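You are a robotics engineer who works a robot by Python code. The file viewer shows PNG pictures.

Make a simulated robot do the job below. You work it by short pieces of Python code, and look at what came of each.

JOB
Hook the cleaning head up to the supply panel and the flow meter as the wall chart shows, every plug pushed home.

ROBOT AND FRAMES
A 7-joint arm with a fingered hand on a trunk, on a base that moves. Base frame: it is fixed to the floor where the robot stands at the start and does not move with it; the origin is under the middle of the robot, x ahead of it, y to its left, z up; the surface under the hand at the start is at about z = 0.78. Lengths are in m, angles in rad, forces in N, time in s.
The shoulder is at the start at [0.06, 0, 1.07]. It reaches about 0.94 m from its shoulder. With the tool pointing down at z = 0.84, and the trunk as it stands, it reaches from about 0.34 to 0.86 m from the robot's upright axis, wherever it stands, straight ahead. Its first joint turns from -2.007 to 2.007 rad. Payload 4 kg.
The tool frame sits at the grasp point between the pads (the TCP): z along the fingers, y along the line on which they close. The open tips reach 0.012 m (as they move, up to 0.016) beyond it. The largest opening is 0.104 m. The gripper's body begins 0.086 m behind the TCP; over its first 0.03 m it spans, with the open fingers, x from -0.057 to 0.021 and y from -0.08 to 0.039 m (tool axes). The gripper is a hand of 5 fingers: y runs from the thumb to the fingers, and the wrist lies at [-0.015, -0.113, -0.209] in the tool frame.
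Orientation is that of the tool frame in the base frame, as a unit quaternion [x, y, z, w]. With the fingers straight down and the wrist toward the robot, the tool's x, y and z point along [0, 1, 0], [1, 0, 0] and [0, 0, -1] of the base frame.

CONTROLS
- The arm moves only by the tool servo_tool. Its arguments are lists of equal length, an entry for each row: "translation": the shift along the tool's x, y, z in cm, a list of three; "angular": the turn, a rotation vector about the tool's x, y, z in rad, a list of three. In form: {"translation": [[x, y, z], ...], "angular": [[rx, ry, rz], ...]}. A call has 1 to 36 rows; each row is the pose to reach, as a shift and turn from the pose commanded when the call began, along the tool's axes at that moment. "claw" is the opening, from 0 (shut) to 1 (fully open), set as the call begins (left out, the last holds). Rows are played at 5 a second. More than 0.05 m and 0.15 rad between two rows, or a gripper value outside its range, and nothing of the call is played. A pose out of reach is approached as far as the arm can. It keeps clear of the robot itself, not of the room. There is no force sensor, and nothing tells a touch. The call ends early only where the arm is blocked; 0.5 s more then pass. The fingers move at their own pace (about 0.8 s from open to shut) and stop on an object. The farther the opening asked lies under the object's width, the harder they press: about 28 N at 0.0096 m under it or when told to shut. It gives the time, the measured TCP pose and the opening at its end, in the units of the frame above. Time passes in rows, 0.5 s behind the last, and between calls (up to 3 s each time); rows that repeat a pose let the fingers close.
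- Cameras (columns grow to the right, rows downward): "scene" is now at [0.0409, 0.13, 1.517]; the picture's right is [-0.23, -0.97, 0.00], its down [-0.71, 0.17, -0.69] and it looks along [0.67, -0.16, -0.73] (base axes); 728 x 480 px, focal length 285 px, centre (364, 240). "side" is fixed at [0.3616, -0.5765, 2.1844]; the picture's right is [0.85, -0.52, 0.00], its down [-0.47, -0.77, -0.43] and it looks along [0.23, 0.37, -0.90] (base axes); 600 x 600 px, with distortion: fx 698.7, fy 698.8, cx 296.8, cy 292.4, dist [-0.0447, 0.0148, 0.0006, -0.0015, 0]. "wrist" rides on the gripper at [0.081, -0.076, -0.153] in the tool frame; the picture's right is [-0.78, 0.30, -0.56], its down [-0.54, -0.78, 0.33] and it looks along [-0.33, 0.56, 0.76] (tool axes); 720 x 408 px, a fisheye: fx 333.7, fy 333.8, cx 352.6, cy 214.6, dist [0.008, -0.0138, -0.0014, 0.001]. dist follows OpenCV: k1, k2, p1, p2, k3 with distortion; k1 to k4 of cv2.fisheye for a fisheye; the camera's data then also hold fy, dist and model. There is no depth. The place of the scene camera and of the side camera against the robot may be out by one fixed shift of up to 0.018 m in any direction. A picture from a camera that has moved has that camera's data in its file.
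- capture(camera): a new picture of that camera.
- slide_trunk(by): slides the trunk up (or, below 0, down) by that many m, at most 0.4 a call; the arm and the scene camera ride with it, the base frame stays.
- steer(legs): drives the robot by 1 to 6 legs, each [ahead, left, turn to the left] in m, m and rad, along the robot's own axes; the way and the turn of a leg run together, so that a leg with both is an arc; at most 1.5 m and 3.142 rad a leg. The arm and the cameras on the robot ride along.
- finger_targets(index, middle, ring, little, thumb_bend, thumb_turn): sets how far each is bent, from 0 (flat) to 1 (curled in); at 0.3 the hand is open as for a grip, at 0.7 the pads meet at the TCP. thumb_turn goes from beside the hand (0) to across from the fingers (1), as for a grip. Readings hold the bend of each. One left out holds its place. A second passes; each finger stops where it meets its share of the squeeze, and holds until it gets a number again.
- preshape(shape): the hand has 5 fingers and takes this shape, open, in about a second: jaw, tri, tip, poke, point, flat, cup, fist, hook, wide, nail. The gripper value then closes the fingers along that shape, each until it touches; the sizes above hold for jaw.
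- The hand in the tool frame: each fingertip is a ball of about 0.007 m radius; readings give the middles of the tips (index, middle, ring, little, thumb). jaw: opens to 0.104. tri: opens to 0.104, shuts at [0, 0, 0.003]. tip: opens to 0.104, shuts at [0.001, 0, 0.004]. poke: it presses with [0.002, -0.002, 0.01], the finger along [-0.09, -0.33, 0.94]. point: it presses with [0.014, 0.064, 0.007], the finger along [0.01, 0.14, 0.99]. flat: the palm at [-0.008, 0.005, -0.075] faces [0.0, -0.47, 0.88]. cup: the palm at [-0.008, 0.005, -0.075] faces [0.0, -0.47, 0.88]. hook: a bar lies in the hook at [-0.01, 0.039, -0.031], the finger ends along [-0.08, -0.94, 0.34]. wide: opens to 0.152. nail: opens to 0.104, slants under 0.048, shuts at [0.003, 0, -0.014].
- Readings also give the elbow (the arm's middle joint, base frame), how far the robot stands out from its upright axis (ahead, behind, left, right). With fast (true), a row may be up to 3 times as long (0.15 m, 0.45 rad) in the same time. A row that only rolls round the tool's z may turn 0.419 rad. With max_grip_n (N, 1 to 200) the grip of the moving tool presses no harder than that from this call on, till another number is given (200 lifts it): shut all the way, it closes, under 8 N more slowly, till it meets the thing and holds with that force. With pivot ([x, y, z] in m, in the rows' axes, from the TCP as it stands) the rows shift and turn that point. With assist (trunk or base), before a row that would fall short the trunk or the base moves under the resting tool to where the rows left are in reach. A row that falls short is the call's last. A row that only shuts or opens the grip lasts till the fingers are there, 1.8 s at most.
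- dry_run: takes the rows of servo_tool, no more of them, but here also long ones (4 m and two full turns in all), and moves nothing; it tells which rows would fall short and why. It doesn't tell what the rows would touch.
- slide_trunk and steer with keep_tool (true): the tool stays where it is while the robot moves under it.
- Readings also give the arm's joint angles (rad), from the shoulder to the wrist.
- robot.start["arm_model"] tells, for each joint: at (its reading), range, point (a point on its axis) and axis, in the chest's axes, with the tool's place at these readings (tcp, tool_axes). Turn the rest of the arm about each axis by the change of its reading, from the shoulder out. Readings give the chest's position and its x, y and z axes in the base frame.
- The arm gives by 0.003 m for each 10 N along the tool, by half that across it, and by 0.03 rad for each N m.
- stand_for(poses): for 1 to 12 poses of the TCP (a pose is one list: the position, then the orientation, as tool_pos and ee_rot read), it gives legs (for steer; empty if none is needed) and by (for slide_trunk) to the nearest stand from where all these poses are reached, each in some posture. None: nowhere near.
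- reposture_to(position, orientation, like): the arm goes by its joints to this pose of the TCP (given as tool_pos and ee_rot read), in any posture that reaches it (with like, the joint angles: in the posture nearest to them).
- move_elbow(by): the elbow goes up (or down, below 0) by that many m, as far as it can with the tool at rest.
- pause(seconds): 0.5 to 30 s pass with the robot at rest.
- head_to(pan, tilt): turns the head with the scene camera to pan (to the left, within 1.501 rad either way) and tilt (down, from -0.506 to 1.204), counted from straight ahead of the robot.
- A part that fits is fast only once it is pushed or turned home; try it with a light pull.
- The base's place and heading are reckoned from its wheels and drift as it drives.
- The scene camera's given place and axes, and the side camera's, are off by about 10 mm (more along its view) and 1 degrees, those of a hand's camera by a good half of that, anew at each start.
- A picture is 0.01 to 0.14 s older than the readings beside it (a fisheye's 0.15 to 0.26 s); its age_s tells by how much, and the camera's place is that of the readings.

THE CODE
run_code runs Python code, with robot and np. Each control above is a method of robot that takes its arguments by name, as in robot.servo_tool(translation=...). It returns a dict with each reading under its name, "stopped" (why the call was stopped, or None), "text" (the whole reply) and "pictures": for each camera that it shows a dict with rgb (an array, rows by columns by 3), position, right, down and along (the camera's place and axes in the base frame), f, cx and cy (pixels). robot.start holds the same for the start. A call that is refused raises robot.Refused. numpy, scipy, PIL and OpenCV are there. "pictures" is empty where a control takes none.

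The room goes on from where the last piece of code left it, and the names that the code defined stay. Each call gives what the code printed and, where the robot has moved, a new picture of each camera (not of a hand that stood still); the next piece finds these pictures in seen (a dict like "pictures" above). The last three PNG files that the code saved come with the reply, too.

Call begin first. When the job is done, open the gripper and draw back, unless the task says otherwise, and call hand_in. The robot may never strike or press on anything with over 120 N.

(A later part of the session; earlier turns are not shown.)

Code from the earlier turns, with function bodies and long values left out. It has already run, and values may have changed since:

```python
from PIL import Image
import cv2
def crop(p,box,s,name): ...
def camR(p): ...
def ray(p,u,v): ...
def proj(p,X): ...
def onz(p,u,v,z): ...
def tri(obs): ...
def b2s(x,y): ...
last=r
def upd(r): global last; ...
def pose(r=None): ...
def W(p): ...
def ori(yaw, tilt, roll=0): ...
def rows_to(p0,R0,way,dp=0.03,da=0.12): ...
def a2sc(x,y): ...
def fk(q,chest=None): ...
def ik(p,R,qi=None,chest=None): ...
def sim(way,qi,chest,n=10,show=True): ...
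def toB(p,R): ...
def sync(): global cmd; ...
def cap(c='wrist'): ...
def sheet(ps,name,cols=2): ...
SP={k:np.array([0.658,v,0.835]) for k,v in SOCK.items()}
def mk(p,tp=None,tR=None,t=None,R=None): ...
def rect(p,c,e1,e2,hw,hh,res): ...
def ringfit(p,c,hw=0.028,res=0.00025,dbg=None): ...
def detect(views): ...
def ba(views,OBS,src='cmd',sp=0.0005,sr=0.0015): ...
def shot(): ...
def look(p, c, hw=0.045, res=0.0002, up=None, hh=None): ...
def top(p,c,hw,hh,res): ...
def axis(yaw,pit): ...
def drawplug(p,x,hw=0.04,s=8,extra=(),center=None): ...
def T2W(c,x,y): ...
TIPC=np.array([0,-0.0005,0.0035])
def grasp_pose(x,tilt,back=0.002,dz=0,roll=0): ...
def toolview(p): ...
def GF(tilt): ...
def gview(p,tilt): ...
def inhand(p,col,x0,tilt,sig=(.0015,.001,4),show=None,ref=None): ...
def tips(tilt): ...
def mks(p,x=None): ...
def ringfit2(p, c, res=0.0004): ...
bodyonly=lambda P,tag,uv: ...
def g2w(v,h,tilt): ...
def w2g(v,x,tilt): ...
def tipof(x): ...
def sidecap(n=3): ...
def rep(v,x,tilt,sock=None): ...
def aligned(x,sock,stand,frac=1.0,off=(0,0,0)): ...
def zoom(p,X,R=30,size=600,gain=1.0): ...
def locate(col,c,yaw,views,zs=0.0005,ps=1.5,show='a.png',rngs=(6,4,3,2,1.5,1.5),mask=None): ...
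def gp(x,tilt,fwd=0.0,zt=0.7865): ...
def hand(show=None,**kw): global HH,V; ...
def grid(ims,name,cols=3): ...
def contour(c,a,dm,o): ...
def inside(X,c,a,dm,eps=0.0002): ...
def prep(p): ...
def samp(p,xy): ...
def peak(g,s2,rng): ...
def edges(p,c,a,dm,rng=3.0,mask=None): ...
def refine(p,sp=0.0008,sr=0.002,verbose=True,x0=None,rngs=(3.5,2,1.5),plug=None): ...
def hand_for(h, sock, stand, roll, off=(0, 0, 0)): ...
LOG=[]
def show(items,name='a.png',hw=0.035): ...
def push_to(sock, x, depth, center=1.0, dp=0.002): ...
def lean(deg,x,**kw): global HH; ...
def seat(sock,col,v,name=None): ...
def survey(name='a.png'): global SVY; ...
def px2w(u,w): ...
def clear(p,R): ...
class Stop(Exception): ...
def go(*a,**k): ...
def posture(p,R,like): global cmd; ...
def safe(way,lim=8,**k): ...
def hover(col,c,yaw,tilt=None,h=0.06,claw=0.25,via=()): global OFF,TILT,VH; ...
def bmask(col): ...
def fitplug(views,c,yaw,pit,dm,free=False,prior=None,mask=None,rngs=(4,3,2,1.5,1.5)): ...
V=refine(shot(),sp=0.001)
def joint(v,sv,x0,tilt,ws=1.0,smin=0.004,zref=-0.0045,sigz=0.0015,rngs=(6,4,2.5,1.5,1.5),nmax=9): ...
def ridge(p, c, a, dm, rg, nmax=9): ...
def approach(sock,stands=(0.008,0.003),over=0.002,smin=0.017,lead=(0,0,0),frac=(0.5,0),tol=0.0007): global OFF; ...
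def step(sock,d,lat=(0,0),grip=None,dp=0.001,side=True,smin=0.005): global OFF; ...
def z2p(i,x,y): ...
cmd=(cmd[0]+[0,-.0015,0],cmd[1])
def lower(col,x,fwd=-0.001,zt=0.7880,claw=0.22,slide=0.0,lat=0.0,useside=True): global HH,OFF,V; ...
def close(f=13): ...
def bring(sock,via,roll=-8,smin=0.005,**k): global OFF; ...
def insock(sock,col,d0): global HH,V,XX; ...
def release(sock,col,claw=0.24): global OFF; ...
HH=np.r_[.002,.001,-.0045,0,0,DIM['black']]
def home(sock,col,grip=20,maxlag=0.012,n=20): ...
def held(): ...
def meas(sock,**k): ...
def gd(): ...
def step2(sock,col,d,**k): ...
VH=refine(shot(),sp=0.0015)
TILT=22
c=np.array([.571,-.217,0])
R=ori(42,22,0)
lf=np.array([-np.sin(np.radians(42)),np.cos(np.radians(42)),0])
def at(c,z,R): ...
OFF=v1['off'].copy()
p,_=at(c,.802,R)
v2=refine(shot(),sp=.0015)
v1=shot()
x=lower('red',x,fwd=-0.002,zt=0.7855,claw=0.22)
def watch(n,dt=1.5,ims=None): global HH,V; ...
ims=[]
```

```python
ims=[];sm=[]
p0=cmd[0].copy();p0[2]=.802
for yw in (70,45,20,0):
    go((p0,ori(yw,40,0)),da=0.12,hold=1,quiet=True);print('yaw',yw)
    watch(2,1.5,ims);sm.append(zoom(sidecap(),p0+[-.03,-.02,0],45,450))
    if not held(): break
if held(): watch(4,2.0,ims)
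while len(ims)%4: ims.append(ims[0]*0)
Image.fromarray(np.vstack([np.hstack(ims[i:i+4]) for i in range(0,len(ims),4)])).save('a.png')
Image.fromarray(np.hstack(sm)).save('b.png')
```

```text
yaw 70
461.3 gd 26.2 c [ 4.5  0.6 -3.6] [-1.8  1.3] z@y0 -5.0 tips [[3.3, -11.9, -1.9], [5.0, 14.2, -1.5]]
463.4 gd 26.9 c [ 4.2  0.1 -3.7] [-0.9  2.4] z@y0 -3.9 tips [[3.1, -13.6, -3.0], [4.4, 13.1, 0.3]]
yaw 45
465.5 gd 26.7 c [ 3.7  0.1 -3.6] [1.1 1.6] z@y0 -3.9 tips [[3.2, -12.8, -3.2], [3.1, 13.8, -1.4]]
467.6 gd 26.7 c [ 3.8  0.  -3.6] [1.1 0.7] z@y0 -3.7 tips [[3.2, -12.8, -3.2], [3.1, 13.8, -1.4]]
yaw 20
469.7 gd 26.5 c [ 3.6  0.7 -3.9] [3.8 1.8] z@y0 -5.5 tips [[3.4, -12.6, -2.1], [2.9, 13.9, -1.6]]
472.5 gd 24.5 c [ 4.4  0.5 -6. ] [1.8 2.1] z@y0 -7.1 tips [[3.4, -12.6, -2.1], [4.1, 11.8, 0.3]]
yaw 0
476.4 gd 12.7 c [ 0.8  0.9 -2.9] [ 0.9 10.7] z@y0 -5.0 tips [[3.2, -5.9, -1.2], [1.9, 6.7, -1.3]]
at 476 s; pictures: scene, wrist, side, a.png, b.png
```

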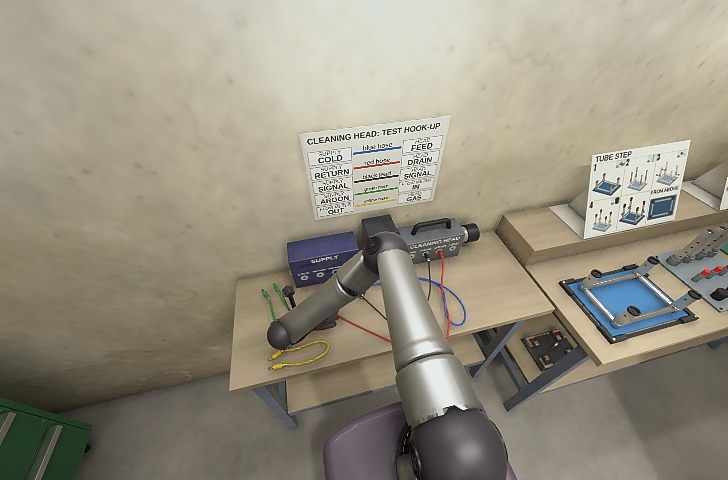

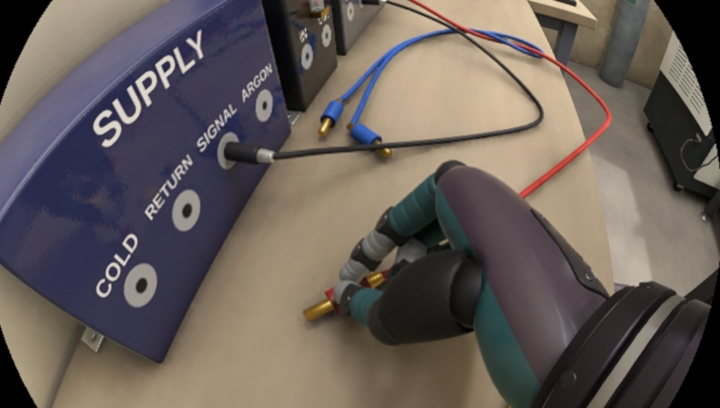

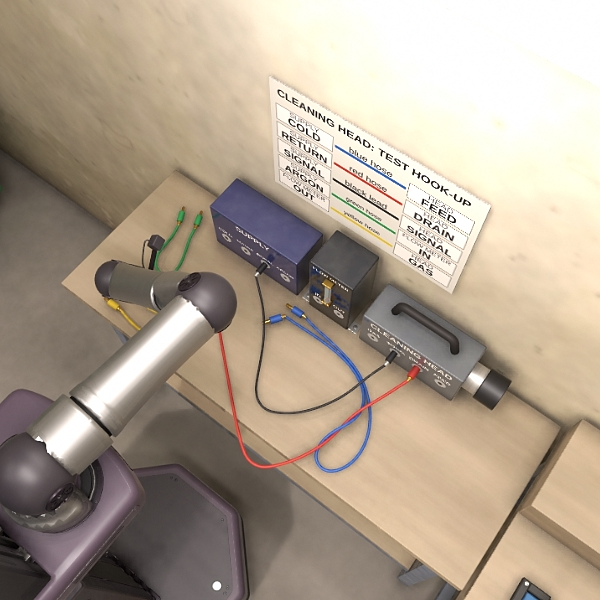

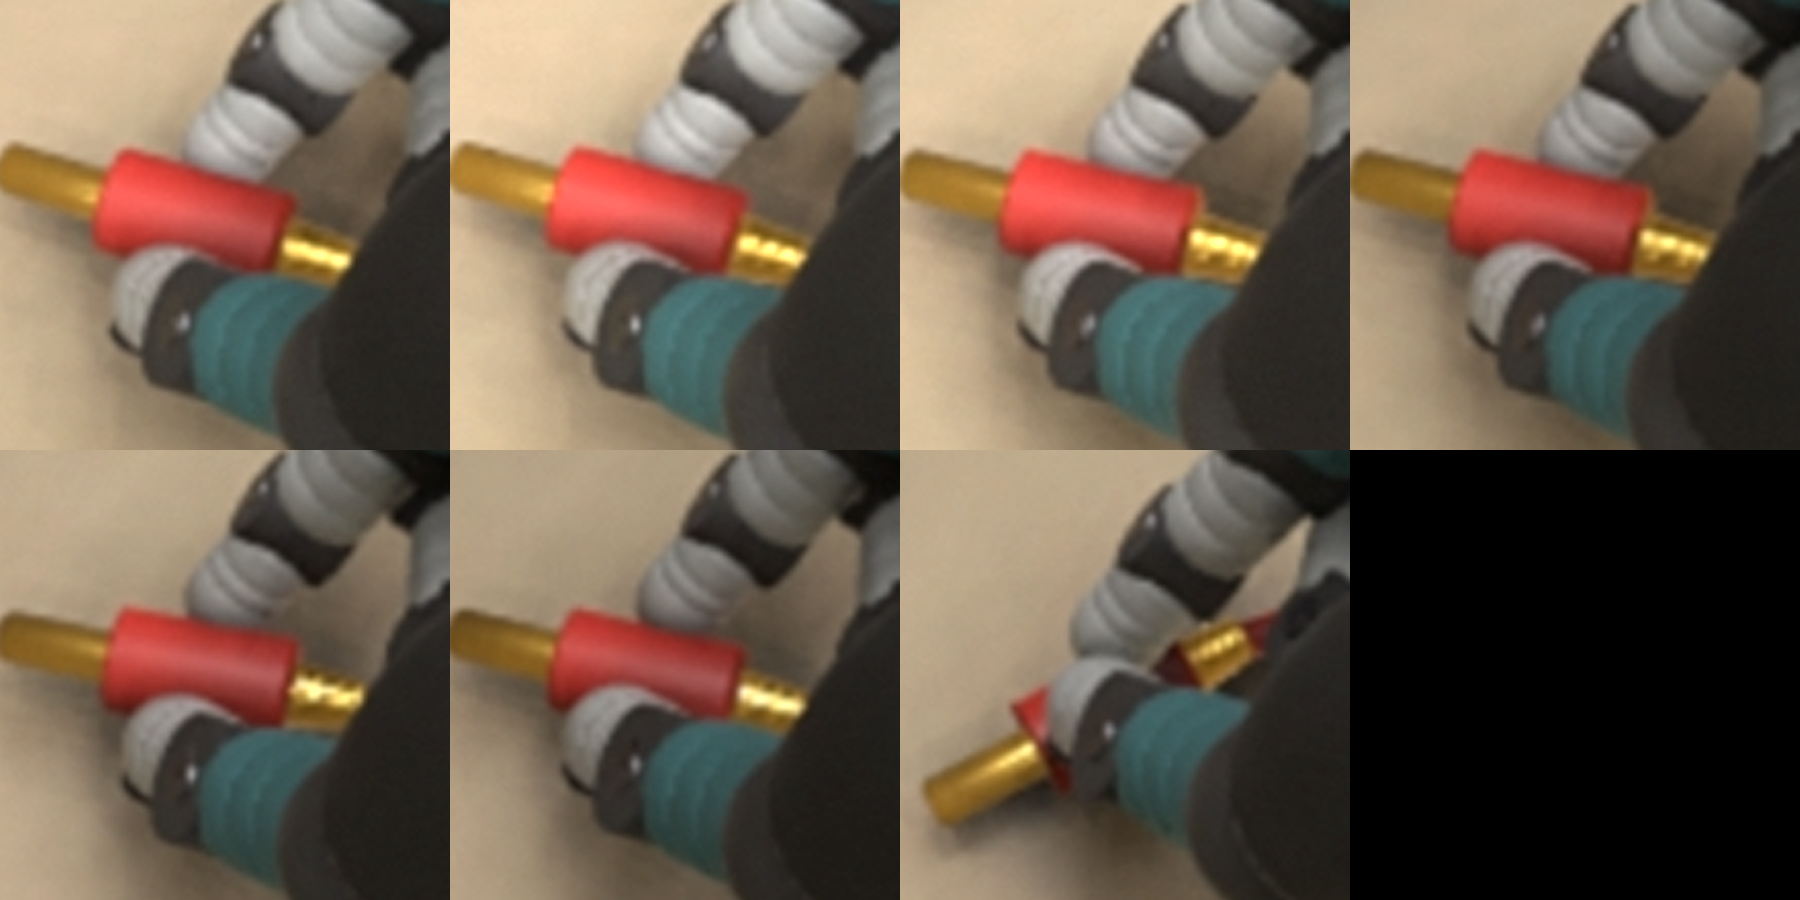

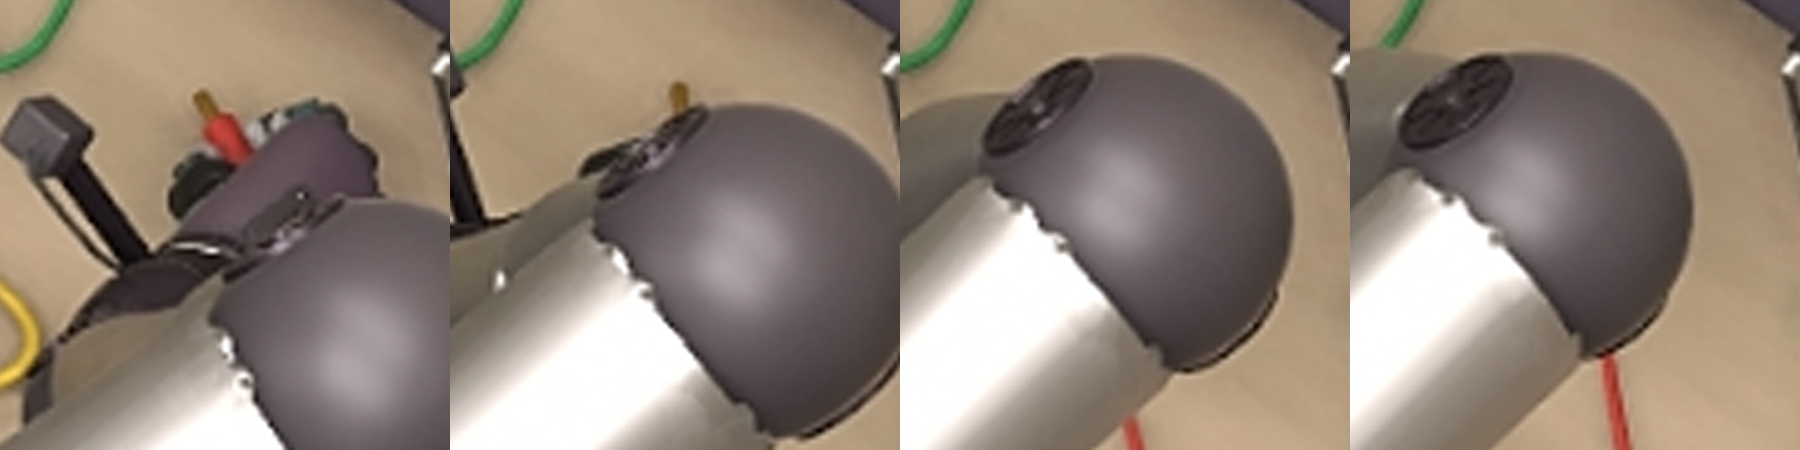

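```python
def refind(col,c,yaw,tilt):
    global TILT,OFF,VH,SVY
    TILT=tilt
    p,R=gp(np.r_[c[0],c[1],0,yaw],tilt)
    safe((p+[0,0,.028]-axis(yaw,0)*.012,R),lim=3,claw=0.24,max_grip_n=200,dp=0.02,hold=1,quiet=True)
    VH=refine(shot(),sp=0.0015,verbose=False);OFF=VH['off'].copy()
    # coarse by colour
    im=top(VH,(c[0],c[1],.788),.05,.05,.0004).astype(float);r_,g_,b_=im[...,0],im[...,1],im[...,2]
    m={'red':(r_>1.8*g_)&(r_>70),'blue':(b_>1.4*r_)&(b_>70),'green':(g_>1.3*r_)&(g_>1.2*b_),'yellow':(r_>2.2*b_)&(g_>1.8*b_)&(g_>110)}[col]
    m=cv2.morphologyEx(m.astype(np.uint8),cv2.MORPH_OPEN,cv2.getStructuringElement(cv2.MORPH_ELLIPSE,(25,25)))
    n,lab,st,ce=cv2.connectedComponentsWithStats(m);k=1+np.argmax(st[1:,4]);vv,uu=np.nonzero(lab==k)
    P=np.c_[c[0]+(im.shape[0]/2-vv)*.0004,c[1]+(im.shape[1]/2-uu)*.0004];c0=P.mean(0);w,e=np.linalg.eigh(np.cov(P.T));a=e[:,1]
    if a@axis(yaw,0)[:2]<0:a=-a
    y0=np.degrees(np.arctan2(a[1],a[0]));print('coarse',c0,round(y0,1))
    return locate(col,c0,y0,[VH],zs=.0002,ps=2,rngs=(6,4,3,2,1.5,1.5),mask=lambda P,t,uv:t!='fs')
def test(tilt,N,fwd=-0.002,yaw2=3,n=8,c=(.552,-.122),yaw=55):
    x=refind('red',c,yaw,tilt)
    x=lower('red',x,fwd=fwd,zt=0.7872,claw=0.22,useside=False)
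    close(N);p0=cmd[0].copy();p0[:2]=(.556,-.122)
    ims=[];watch(1,ims=ims)
    go((p0,ori(yaw2,tilt,0)),da=0.14,hold=0,quiet=True)
    for i in range(n):
        watch(1,ims=ims)
        if gd()<24.3: break
        upd(robot.pause(seconds=1.0))
    if held():
        go([(p0,ori(55,tilt)),(p0+[0,0,-.010],None)],da=0.14,dp=.005,hold=0,quiet=True)
    go((cmd[0],None),claw=0.24,max_grip_n=200,hold=2,quiet=True)
    go((cmd[0]+[0,0,.025],None),dp=.01,quiet=True)
    return ims
go((cmd[0]+[0,0,.02],None),claw=0.24,max_grip_n=200,dp=.01,hold=2,quiet=True)
ims=test(40,8)
while len(ims)%4: ims.append(ims[0]*0)
Image.fromarray(np.vstack([np.hstack(ims[i:i+4]) for i in range(0,len(ims),4)])).save('b.png')
```

```text
coarse [ 0.5518 -0.1283] 58.6
plug [ 0.5496 -0.1276  0.788  60.7386  0.4462] res 0.19 59
refine ['COLD', 'RETURN', 'SSIG', 'ARGON', 'IN', 'OUT', 'GAS'] [ 0.3 -0.4 -0.4 -2.2 -2.5  0.5] med 0.12
tips [[2.6, -18.7, -3.3], [2.8, 18.5, -1.5]] gap 0.0227 [0.61, 0.93, 0.95, 0.96, 0.61, 1.0]
plug [ 0.5495 -0.1276  0.788  60.5041  0.9495] res 0.16 63
at [ 0.5495 -0.1316  0.7911] err mm [ 2.1 -0.5  0.9] deg [-0.06 -0.02  0.23] gap 0.0231 q [0.323, 1.429, 0.497, 1.885, -0.017, -0.948, 0.304]
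refine ['COLD', 'RETURN', 'SSIG', 'ARGON', 'IN', 'OUT', 'GAS'] [ 1.1 -0.   1.3 -1.7 -3.5  3.5] med 0.13
tips [[2.6, -18.7, -3.3], [2.8, 18.5, -1.5]] gap 0.0233 [0.61, 0.93, 0.95, 0.96, 0.61, 1.0]
plug [ 0.5497 -0.1276  0.7879 60.4398  0.5698] res 0.21 65
in grip frame [ 3.7  0.8 -3.6] [-0.3  0.6] tcp [ 0.5486 -0.1312  0.7916]
tips [[4.5, -12.3, -2.5], [1.5, 13.6, -1.6]] gap 0.0061 [0.64, 0.98, 1.0, 1.0, 0.67, 1.0]
487.5 gd 26.1 c [ 3.2  1.1 -4.4] [2.6 1.6] z@y0 -6.9 tips [[4.5, -12.3, -2.5], [1.5, 13.6, -1.6]]
490.3 gd 27.2 c [ 3.1  1.6 -3.8] [7.  1.4] z@y0 -7.5 tips [[4.5, -12.3, -2.5], [1.7, 14.8, -2.0]]
491.9 gd 27.2 c [ 3.   1.7 -3.6] [7.1 1.6] z@y0 -7.5 tips [[4.5, -12.3, -2.5], [1.7, 14.8, -2.0]]
493.5 gd 27.2 c [ 3.1  1.6 -3.8] [7.2 1.7] z@y0 -7.5 tips [[4.5, -12.3, -2.5], [1.7, 14.8, -2.0]]
495.1 gd 27.2 c [ 3.1  1.5 -4. ] [7.1 1.7] z@y0 -7.5 tips [[4.5, -12.3, -2.5], [1.7, 14.8, -2.0]]
496.7 gd 27.2 c [ 3.1  1.5 -3.9] [6.9 1.1] z@y0 -7.5 tips [[4.5, -12.3, -2.5], [1.7, 14.8, -2.0]]
498.3 gd 27.2 c [ 3.1  1.4 -4. ] [7.3 1.4] z@y0 -7.3 tips [[4.5, -12.3, -2.5], [1.7, 14.8, -2.0]]
499.9 gd 27.2 c [ 3.1  1.6 -3.8] [7.1 1.6] z@y0 -7.5 tips [[4.5, -12.3, -2.5], [1.7, 14.8, -2.0]]
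501.5 gd 27.2 c [ 3.1  1.6 -3.8] [7.2 1.9] z@y0 -7.6 tips [[4.5, -12.3, -2.5], [1.7, 14.8, -2.0]]
at 509 s; pictures: scene, wrist, side, a.png, b.png
```

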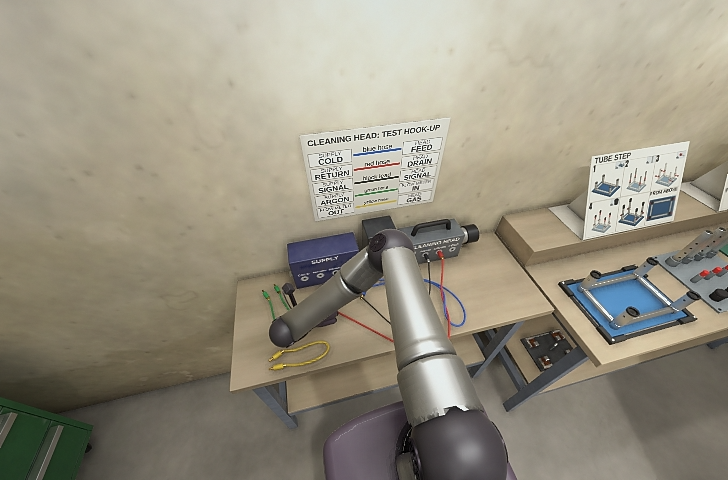

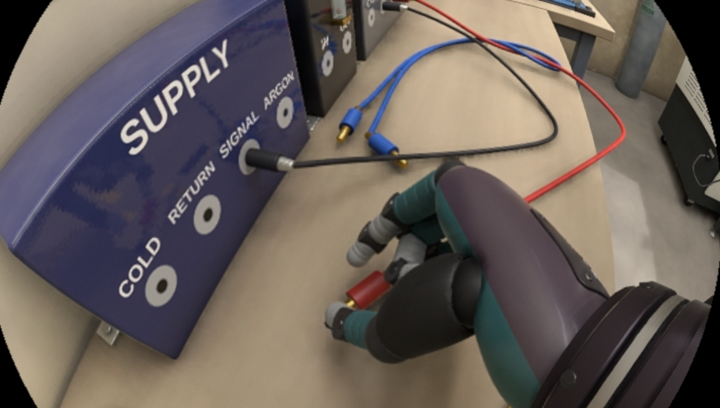

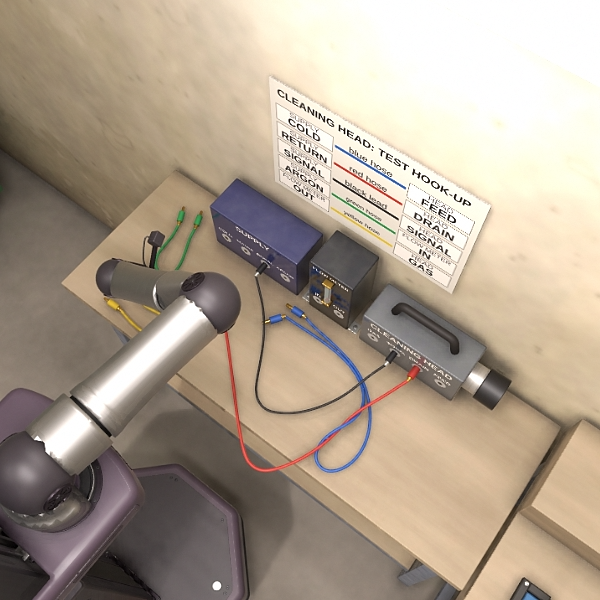

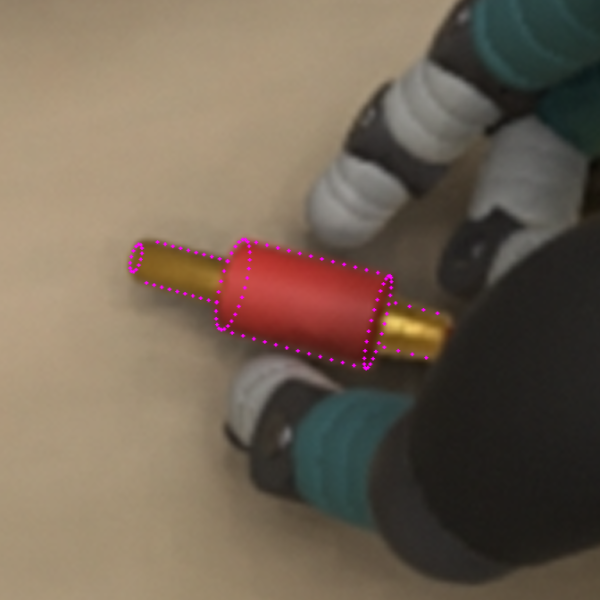

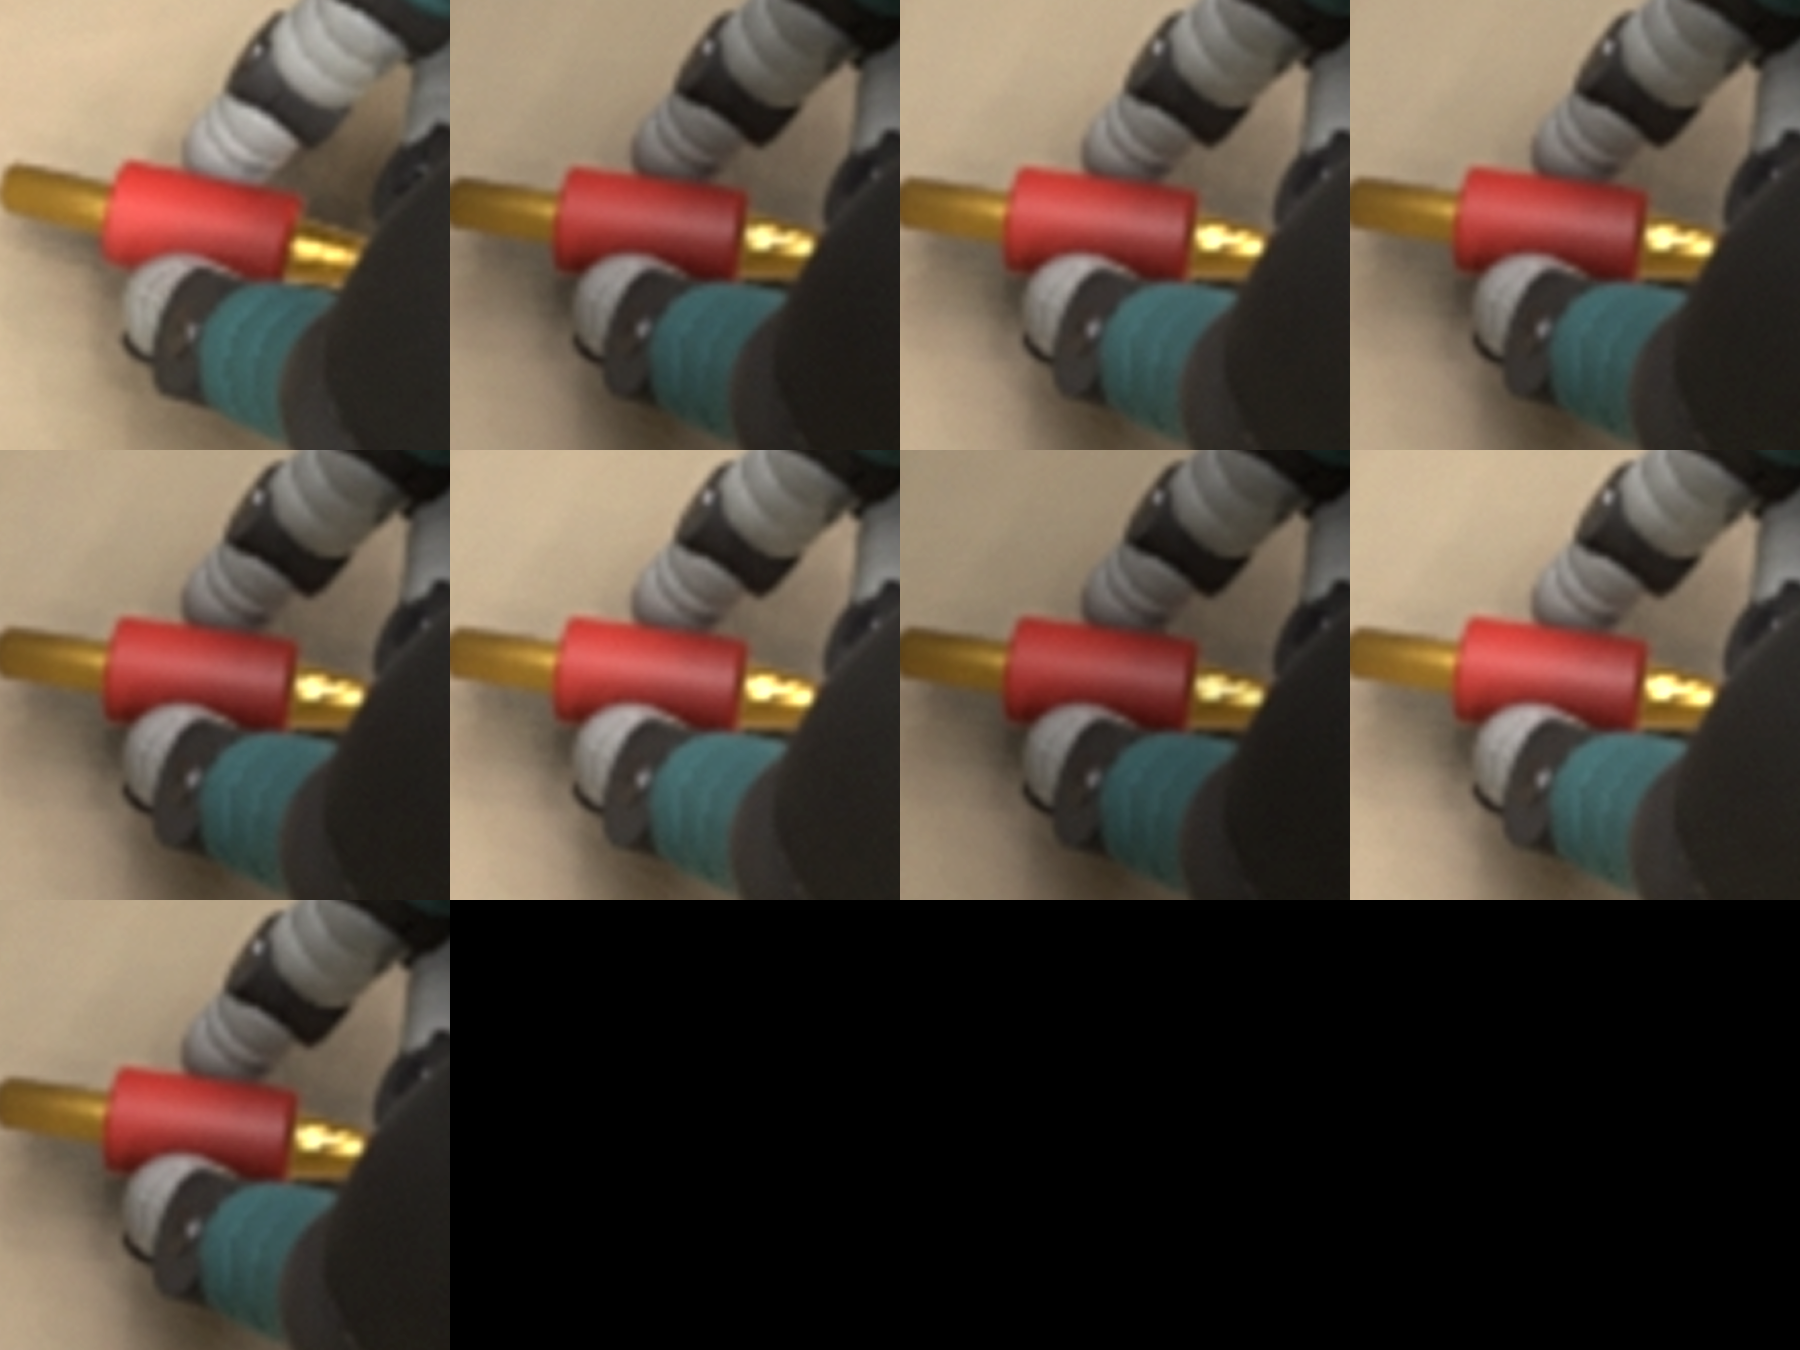

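```python
safe([(cmd[0]+[-.01,0,.05],ori(55,40))],hold=1)
r=upd(robot.move_elbow(by=0.2));print(r['joint angles'],r['stopped'],r['elbow']);sync()
x=refind('red',(.552,-.125),55,40)
x=lower('red',x,fwd=-0.002,zt=0.7872,claw=0.22,useside=False)
```

```text
at [ 0.5464 -0.1229  0.867 ] err mm [ 0.4 -0.9 -0.2] deg [-0.25 -0.01  0.25] gap 0.0238 q [0.347, 1.288, 0.637, 2.021, 0.225, -1.012, 0.197]
[-0.192, 1.08, 0.086, 2.028, 0.188, -0.892, 0.846] None [0.4138, -0.0613, 1.3663]
coarse [ 0.5515 -0.131 ] 57.8
plug [ 0.5503 -0.1313  0.788  58.6104  0.6006] res 0.19 63
refine ['COLD', 'RETURN', 'SSIG', 'ARGON', 'IN', 'OUT', 'GAS'] [-1.2  0.6 -0.3 -1.7 -3.4 -0.2] med 0.13
tips [[2.3, -17.5, -2.8], [1.8, 19.5, -1.6]] gap 0.0218 [0.6, 0.93, 0.95, 0.96, 0.62, 1.0]
plug [ 0.5503 -0.1314  0.788  58.6539  0.4476] res 0.19 65
at [ 0.5481 -0.1362  0.7928] err mm [-1.7 -0.3  2.6] deg [-0.18  0.03 -0.26] gap 0.022 q [-0.148, 1.312, 0.049, 1.88, 0.031, -0.965, 0.888]
refine ['COLD', 'RETURN', 'SSIG', 'ARGON', 'IN', 'OUT', 'GAS'] [-0.8  0.4  1.5 -0.5 -4.1 -1.4] med 0.12
tips [[2.3, -17.5, -2.8], [1.8, 20.1, -1.7]] gap 0.0243 [0.61, 0.93, 0.95, 0.96, 0.6, 1.0]
plug [ 0.5505 -0.1313  0.7879 58.4092 -0.1233] res 0.22 65
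in grip frame [ 4.4  0.8 -3.8] [-0.2 -0.2] tcp [ 0.549  -0.1355  0.7917]
at 518 s; pictures: scene, wrist, side, a.png
```

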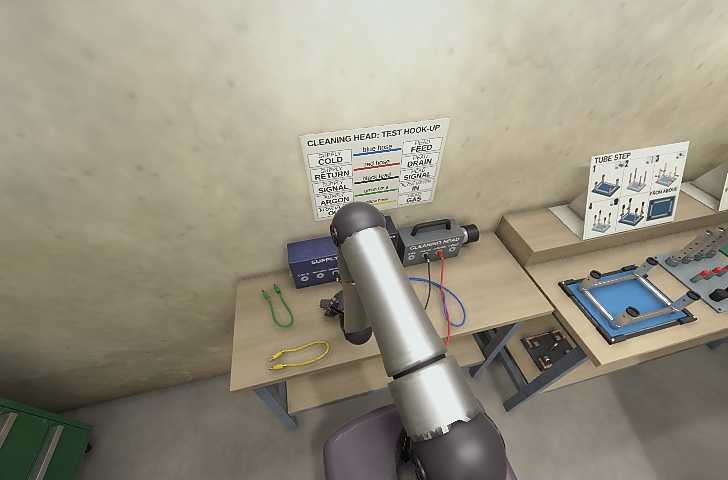

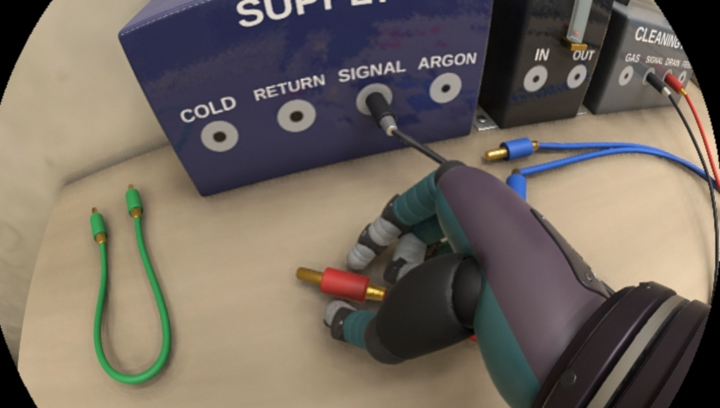

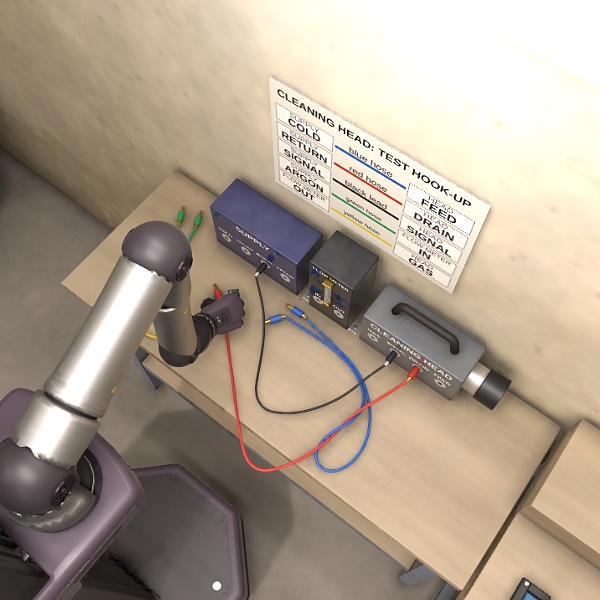

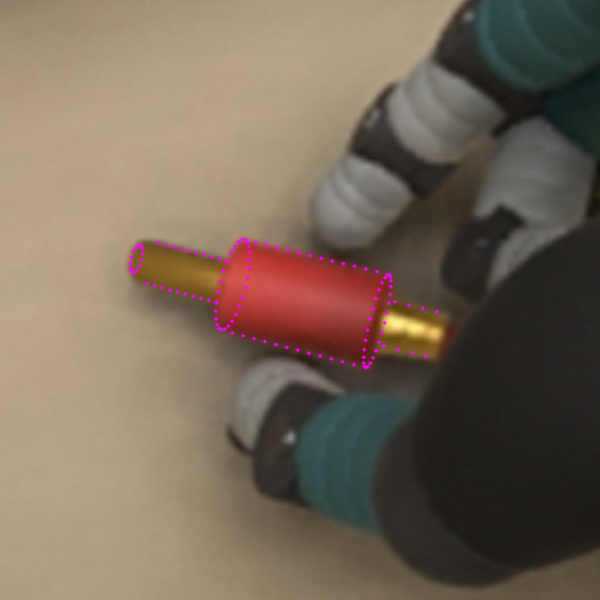

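```python
close(8);print(gd())
safe([((.555,-.13,.825),ori(50,40,-4)),((.57,-.127,.838),ori(0,40,-8))],lim=5,dp=0.02,da=0.14,hold=0)
watch(1)
x=bring('RETURN',[],roll=-10,smin=0.005);print(gd())
```

```text
tips [[4.0, -11.4, -3.3], [2.2, 14.8, -2.5]] gap 0.0081 [0.65, 0.99, 1.0, 1.0, 0.65, 1.0]
26.3
at [ 0.5687 -0.1266  0.8388] err mm [-1.3  0.4  0.8] deg [ 0.18 -0.21 -0.14] gap 0.0096 q [-0.412, 1.316, 0.3, 1.525, 1.513, -1.278, 0.476]
524.0 gd 25.2 c [ 3.7  3.5 -1.2] [5.  6.5] z@y0 -9.4 tips [[3.0, -11.4, -2.3], [3.1, 13.8, -1.7]]
at [ 0.5914 -0.1286  0.8392] err mm [-0.6  0.9  1.7] deg [ 0.31  0.19 -0.26] gap 0.0096 q [-0.379, 1.356, 0.344, 1.337, 1.662, -1.344, 0.243]
tips [[3.0, -11.4, -2.3], [3.1, 13.8, -1.7]] gap 0.0096 [0.65, 0.98, 1.0, 1.0, 0.65, 1.0]
refine ['COLD', 'RETURN', 'SSIG', 'ARGON', 'IN', 'OUT'] [-1.   0.3  0.8  3.  -0.6 -4.8] med 0.13
wrist:c(grip) [ 4.3  2.8 -2.8] yaw,pit(grip) [6.2 9.9] | W yaw,pit [1.1 3.2] tip-sock [-30.6   0.    0.9]
both: c(grip) [ 5.1  1.9 -4.6] yaw,pit(grip) [ 6.7 10.5] | W yaw,pit [1.8 3.7] tip-sock [-30.2  -0.8  -0.4]
refine ['COLD', 'RETURN', 'SSIG', 'ARGON', 'IN', 'OUT'] [-1.1  0.5  1.1  3.8 -1.  -6. ] med 0.22
wrist:c(grip) [ 4.2  2.9 -2.5] yaw,pit(grip) [ 6.3 10.5] | W yaw,pit [-0.7  0.1] tip-sock [-15.6   1.4   2.2]
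both: c(grip) [ 5.1  1.9 -4.7] yaw,pit(grip) [ 6.9 11.2] | W yaw,pit [-0.1  0.7] tip-sock [-15.3   0.3   0.5]
526.3
25.2
at 526 s; pictures: scene, wrist, side, a.png
```

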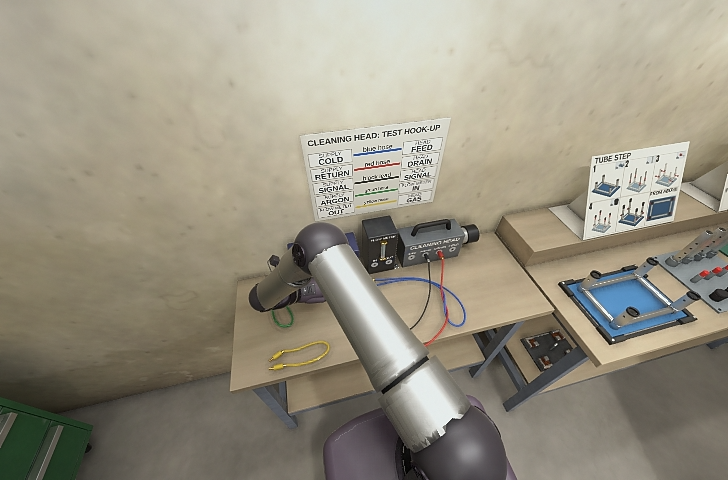

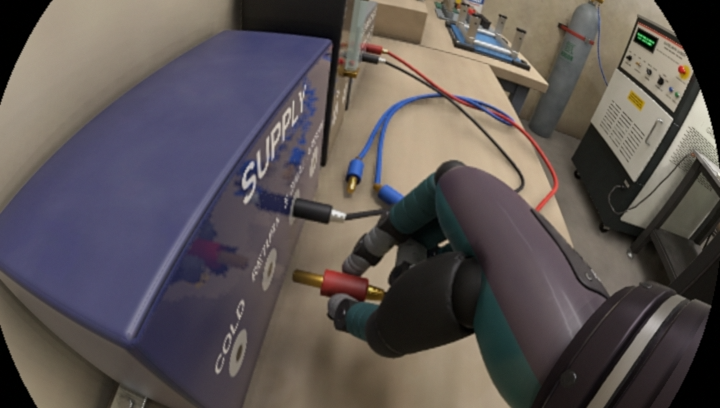

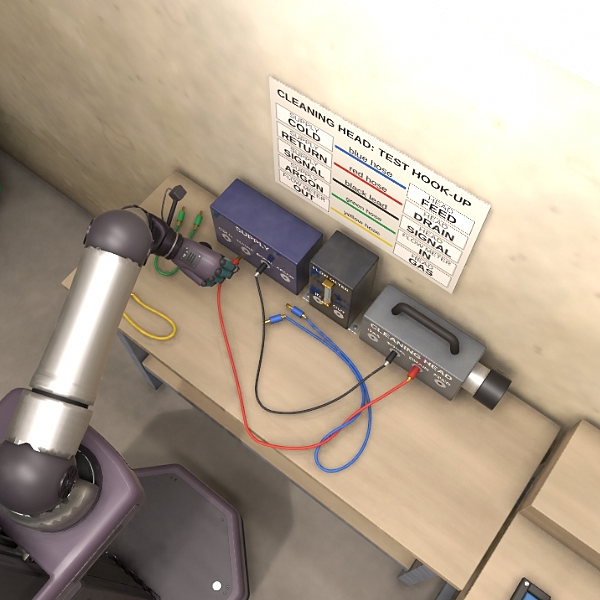

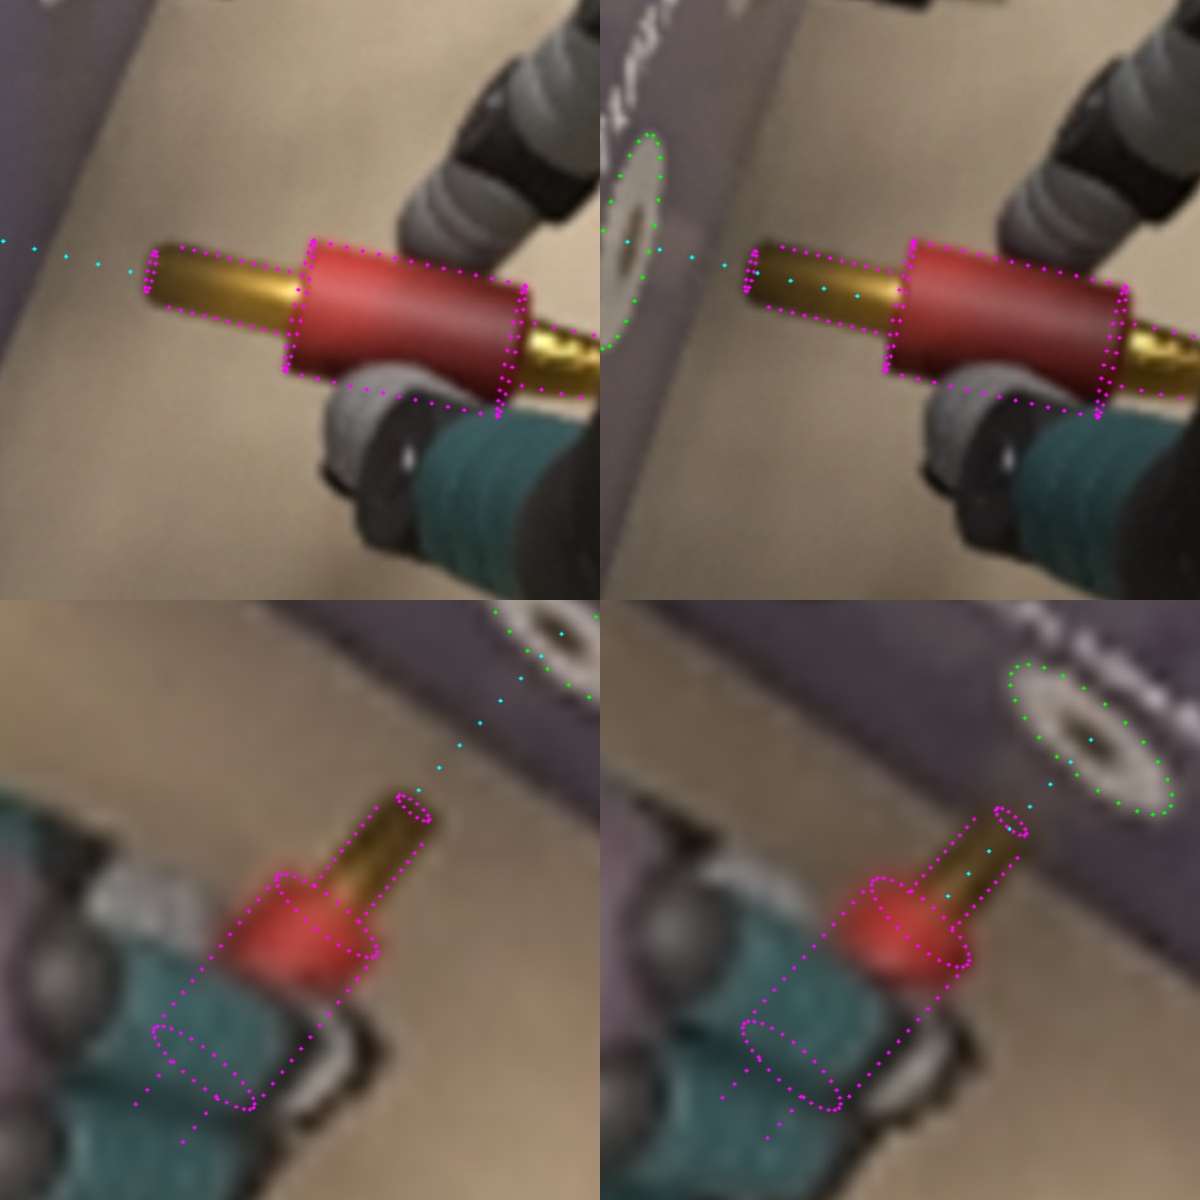

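```python
def enter(sock,col,upto=0.0065):
    x=insock(sock,col,0.002);d=(tipof(x)-SP[sock])[0]
    for i in range(5):
        lat=-np.clip((x[:3]-SP[sock])[1:]*0.5,-.0006,.0006)
        x=step2(sock,col,0.0015 if d<0.0025 else 0.0025,lat=lat,dp=0.0015)
        d2=(tipof(x)-SP[sock])[0]
        if d2>upto: return True
        if i>=1 and d2<0.0025 or i>=2 and d2-d<0.0005: print('stuck');return False
        d=d2
    return False
x=approach('RETURN',stands=(0.004,),smin=0.005,frac=(0.5,),tol=0.0009)
d=(tipof(x)-SP['RETURN']);print(d*1000,gd())
show(LOG[-2:],hw=.028)
if d[0]>0.0003 and np.hypot(d[1],d[2])<0.0016:
    ok=enter('RETURN','red');print(ok,gd(),last['clock'])
    Image.fromarray(np.hstack([drawplug(V,XX,hw=.04),zoom(sidecap(),SP['RETURN'],22)])).save('b.png')
```

```text
refine ['COLD', 'RETURN', 'SSIG', 'ARGON', 'IN', 'OUT'] [-1.7  0.2  0.9  3.3 -3.3 -4.3] med 0.24
wrist:c(grip) [ 4.3  2.8 -2.7] yaw,pit(grip) [ 6.7 11.2] | W yaw,pit [-0.2  0.4] tip-sock [-4.9  1.   1.6]
both: c(grip) [ 4.9  2.1 -4.4] yaw,pit(grip) [ 6.8 11. ] | W yaw,pit [-0.1  0.2] tip-sock [-4.6 -0.  -0.1]
at [ 0.6245 -0.1282  0.8413] err mm [-0.8 -0.5  1.5] deg [ 0.17  0.03 -0.11] gap 0.0122 q [-0.354, 1.4, 0.368, 1.157, 1.723, -1.381, 0.044]
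tips [[3.6, -11.8, -2.4], [0.9, 14.3, -1.5]] gap 0.0122 [0.65, 0.98, 1.0, 1.0, 0.64, 1.0]
refine ['COLD', 'RETURN', 'SSIG', 'ARGON', 'IN'] [-2.   0.3  1.   3.3 -2.5 -2.6] med 0.25
wrist:c(grip) [ 4.4  1.7 -4.4] yaw,pit(grip) [11.3 17.8] | W yaw,pit [5.3 6.2] tip-sock [0.9 2.6 3.4]
both: c(grip) [ 5.   1.4 -5. ] yaw,pit(grip) [ 9.1 13.2] | W yaw,pit [2.5 2. ] tip-sock [1.5 0.7 0.6]
clock 528.2
[1.4764 0.7221 0.5624] 26.3
depth 3.3 c-axis [-0.6  0.5] ang [ 0.9 -0.9] lag [-1.3  0.   1.3] grip c [ 4.3  1.4 -4.3] tips [[3.6, -11.8, -2.4], [0.9, 14.3, -1.5]]
depth 4.6 c-axis [0.8 0. ] ang [-1.6 -0.1] lag [-1.9  0.2  0.4] grip c [ 3.5  2.  -3.6] tips [[3.7, -10.9, -2.7], [2.3, 13.7, -2.3]]
depth 5.2 c-axis [0.8 0.1] ang [-1.8 -0.2] lag [-3.2  0.4  0.3] grip c [ 3.   2.2 -3.4] tips [[3.7, -10.9, -2.7], [2.3, 13.7, -2.3]]
depth 7.3 c-axis [0.7 0.2] ang [-1.9 -0.4] lag [-3.5  0.8  0.6] grip c [ 2.8  2.1 -3.6] tips [[3.7, -10.9, -2.7], [2.3, 13.7, -2.3]]
True 24.6 531.8
at 532 s; pictures: scene, wrist, side, a.png, b.png
```

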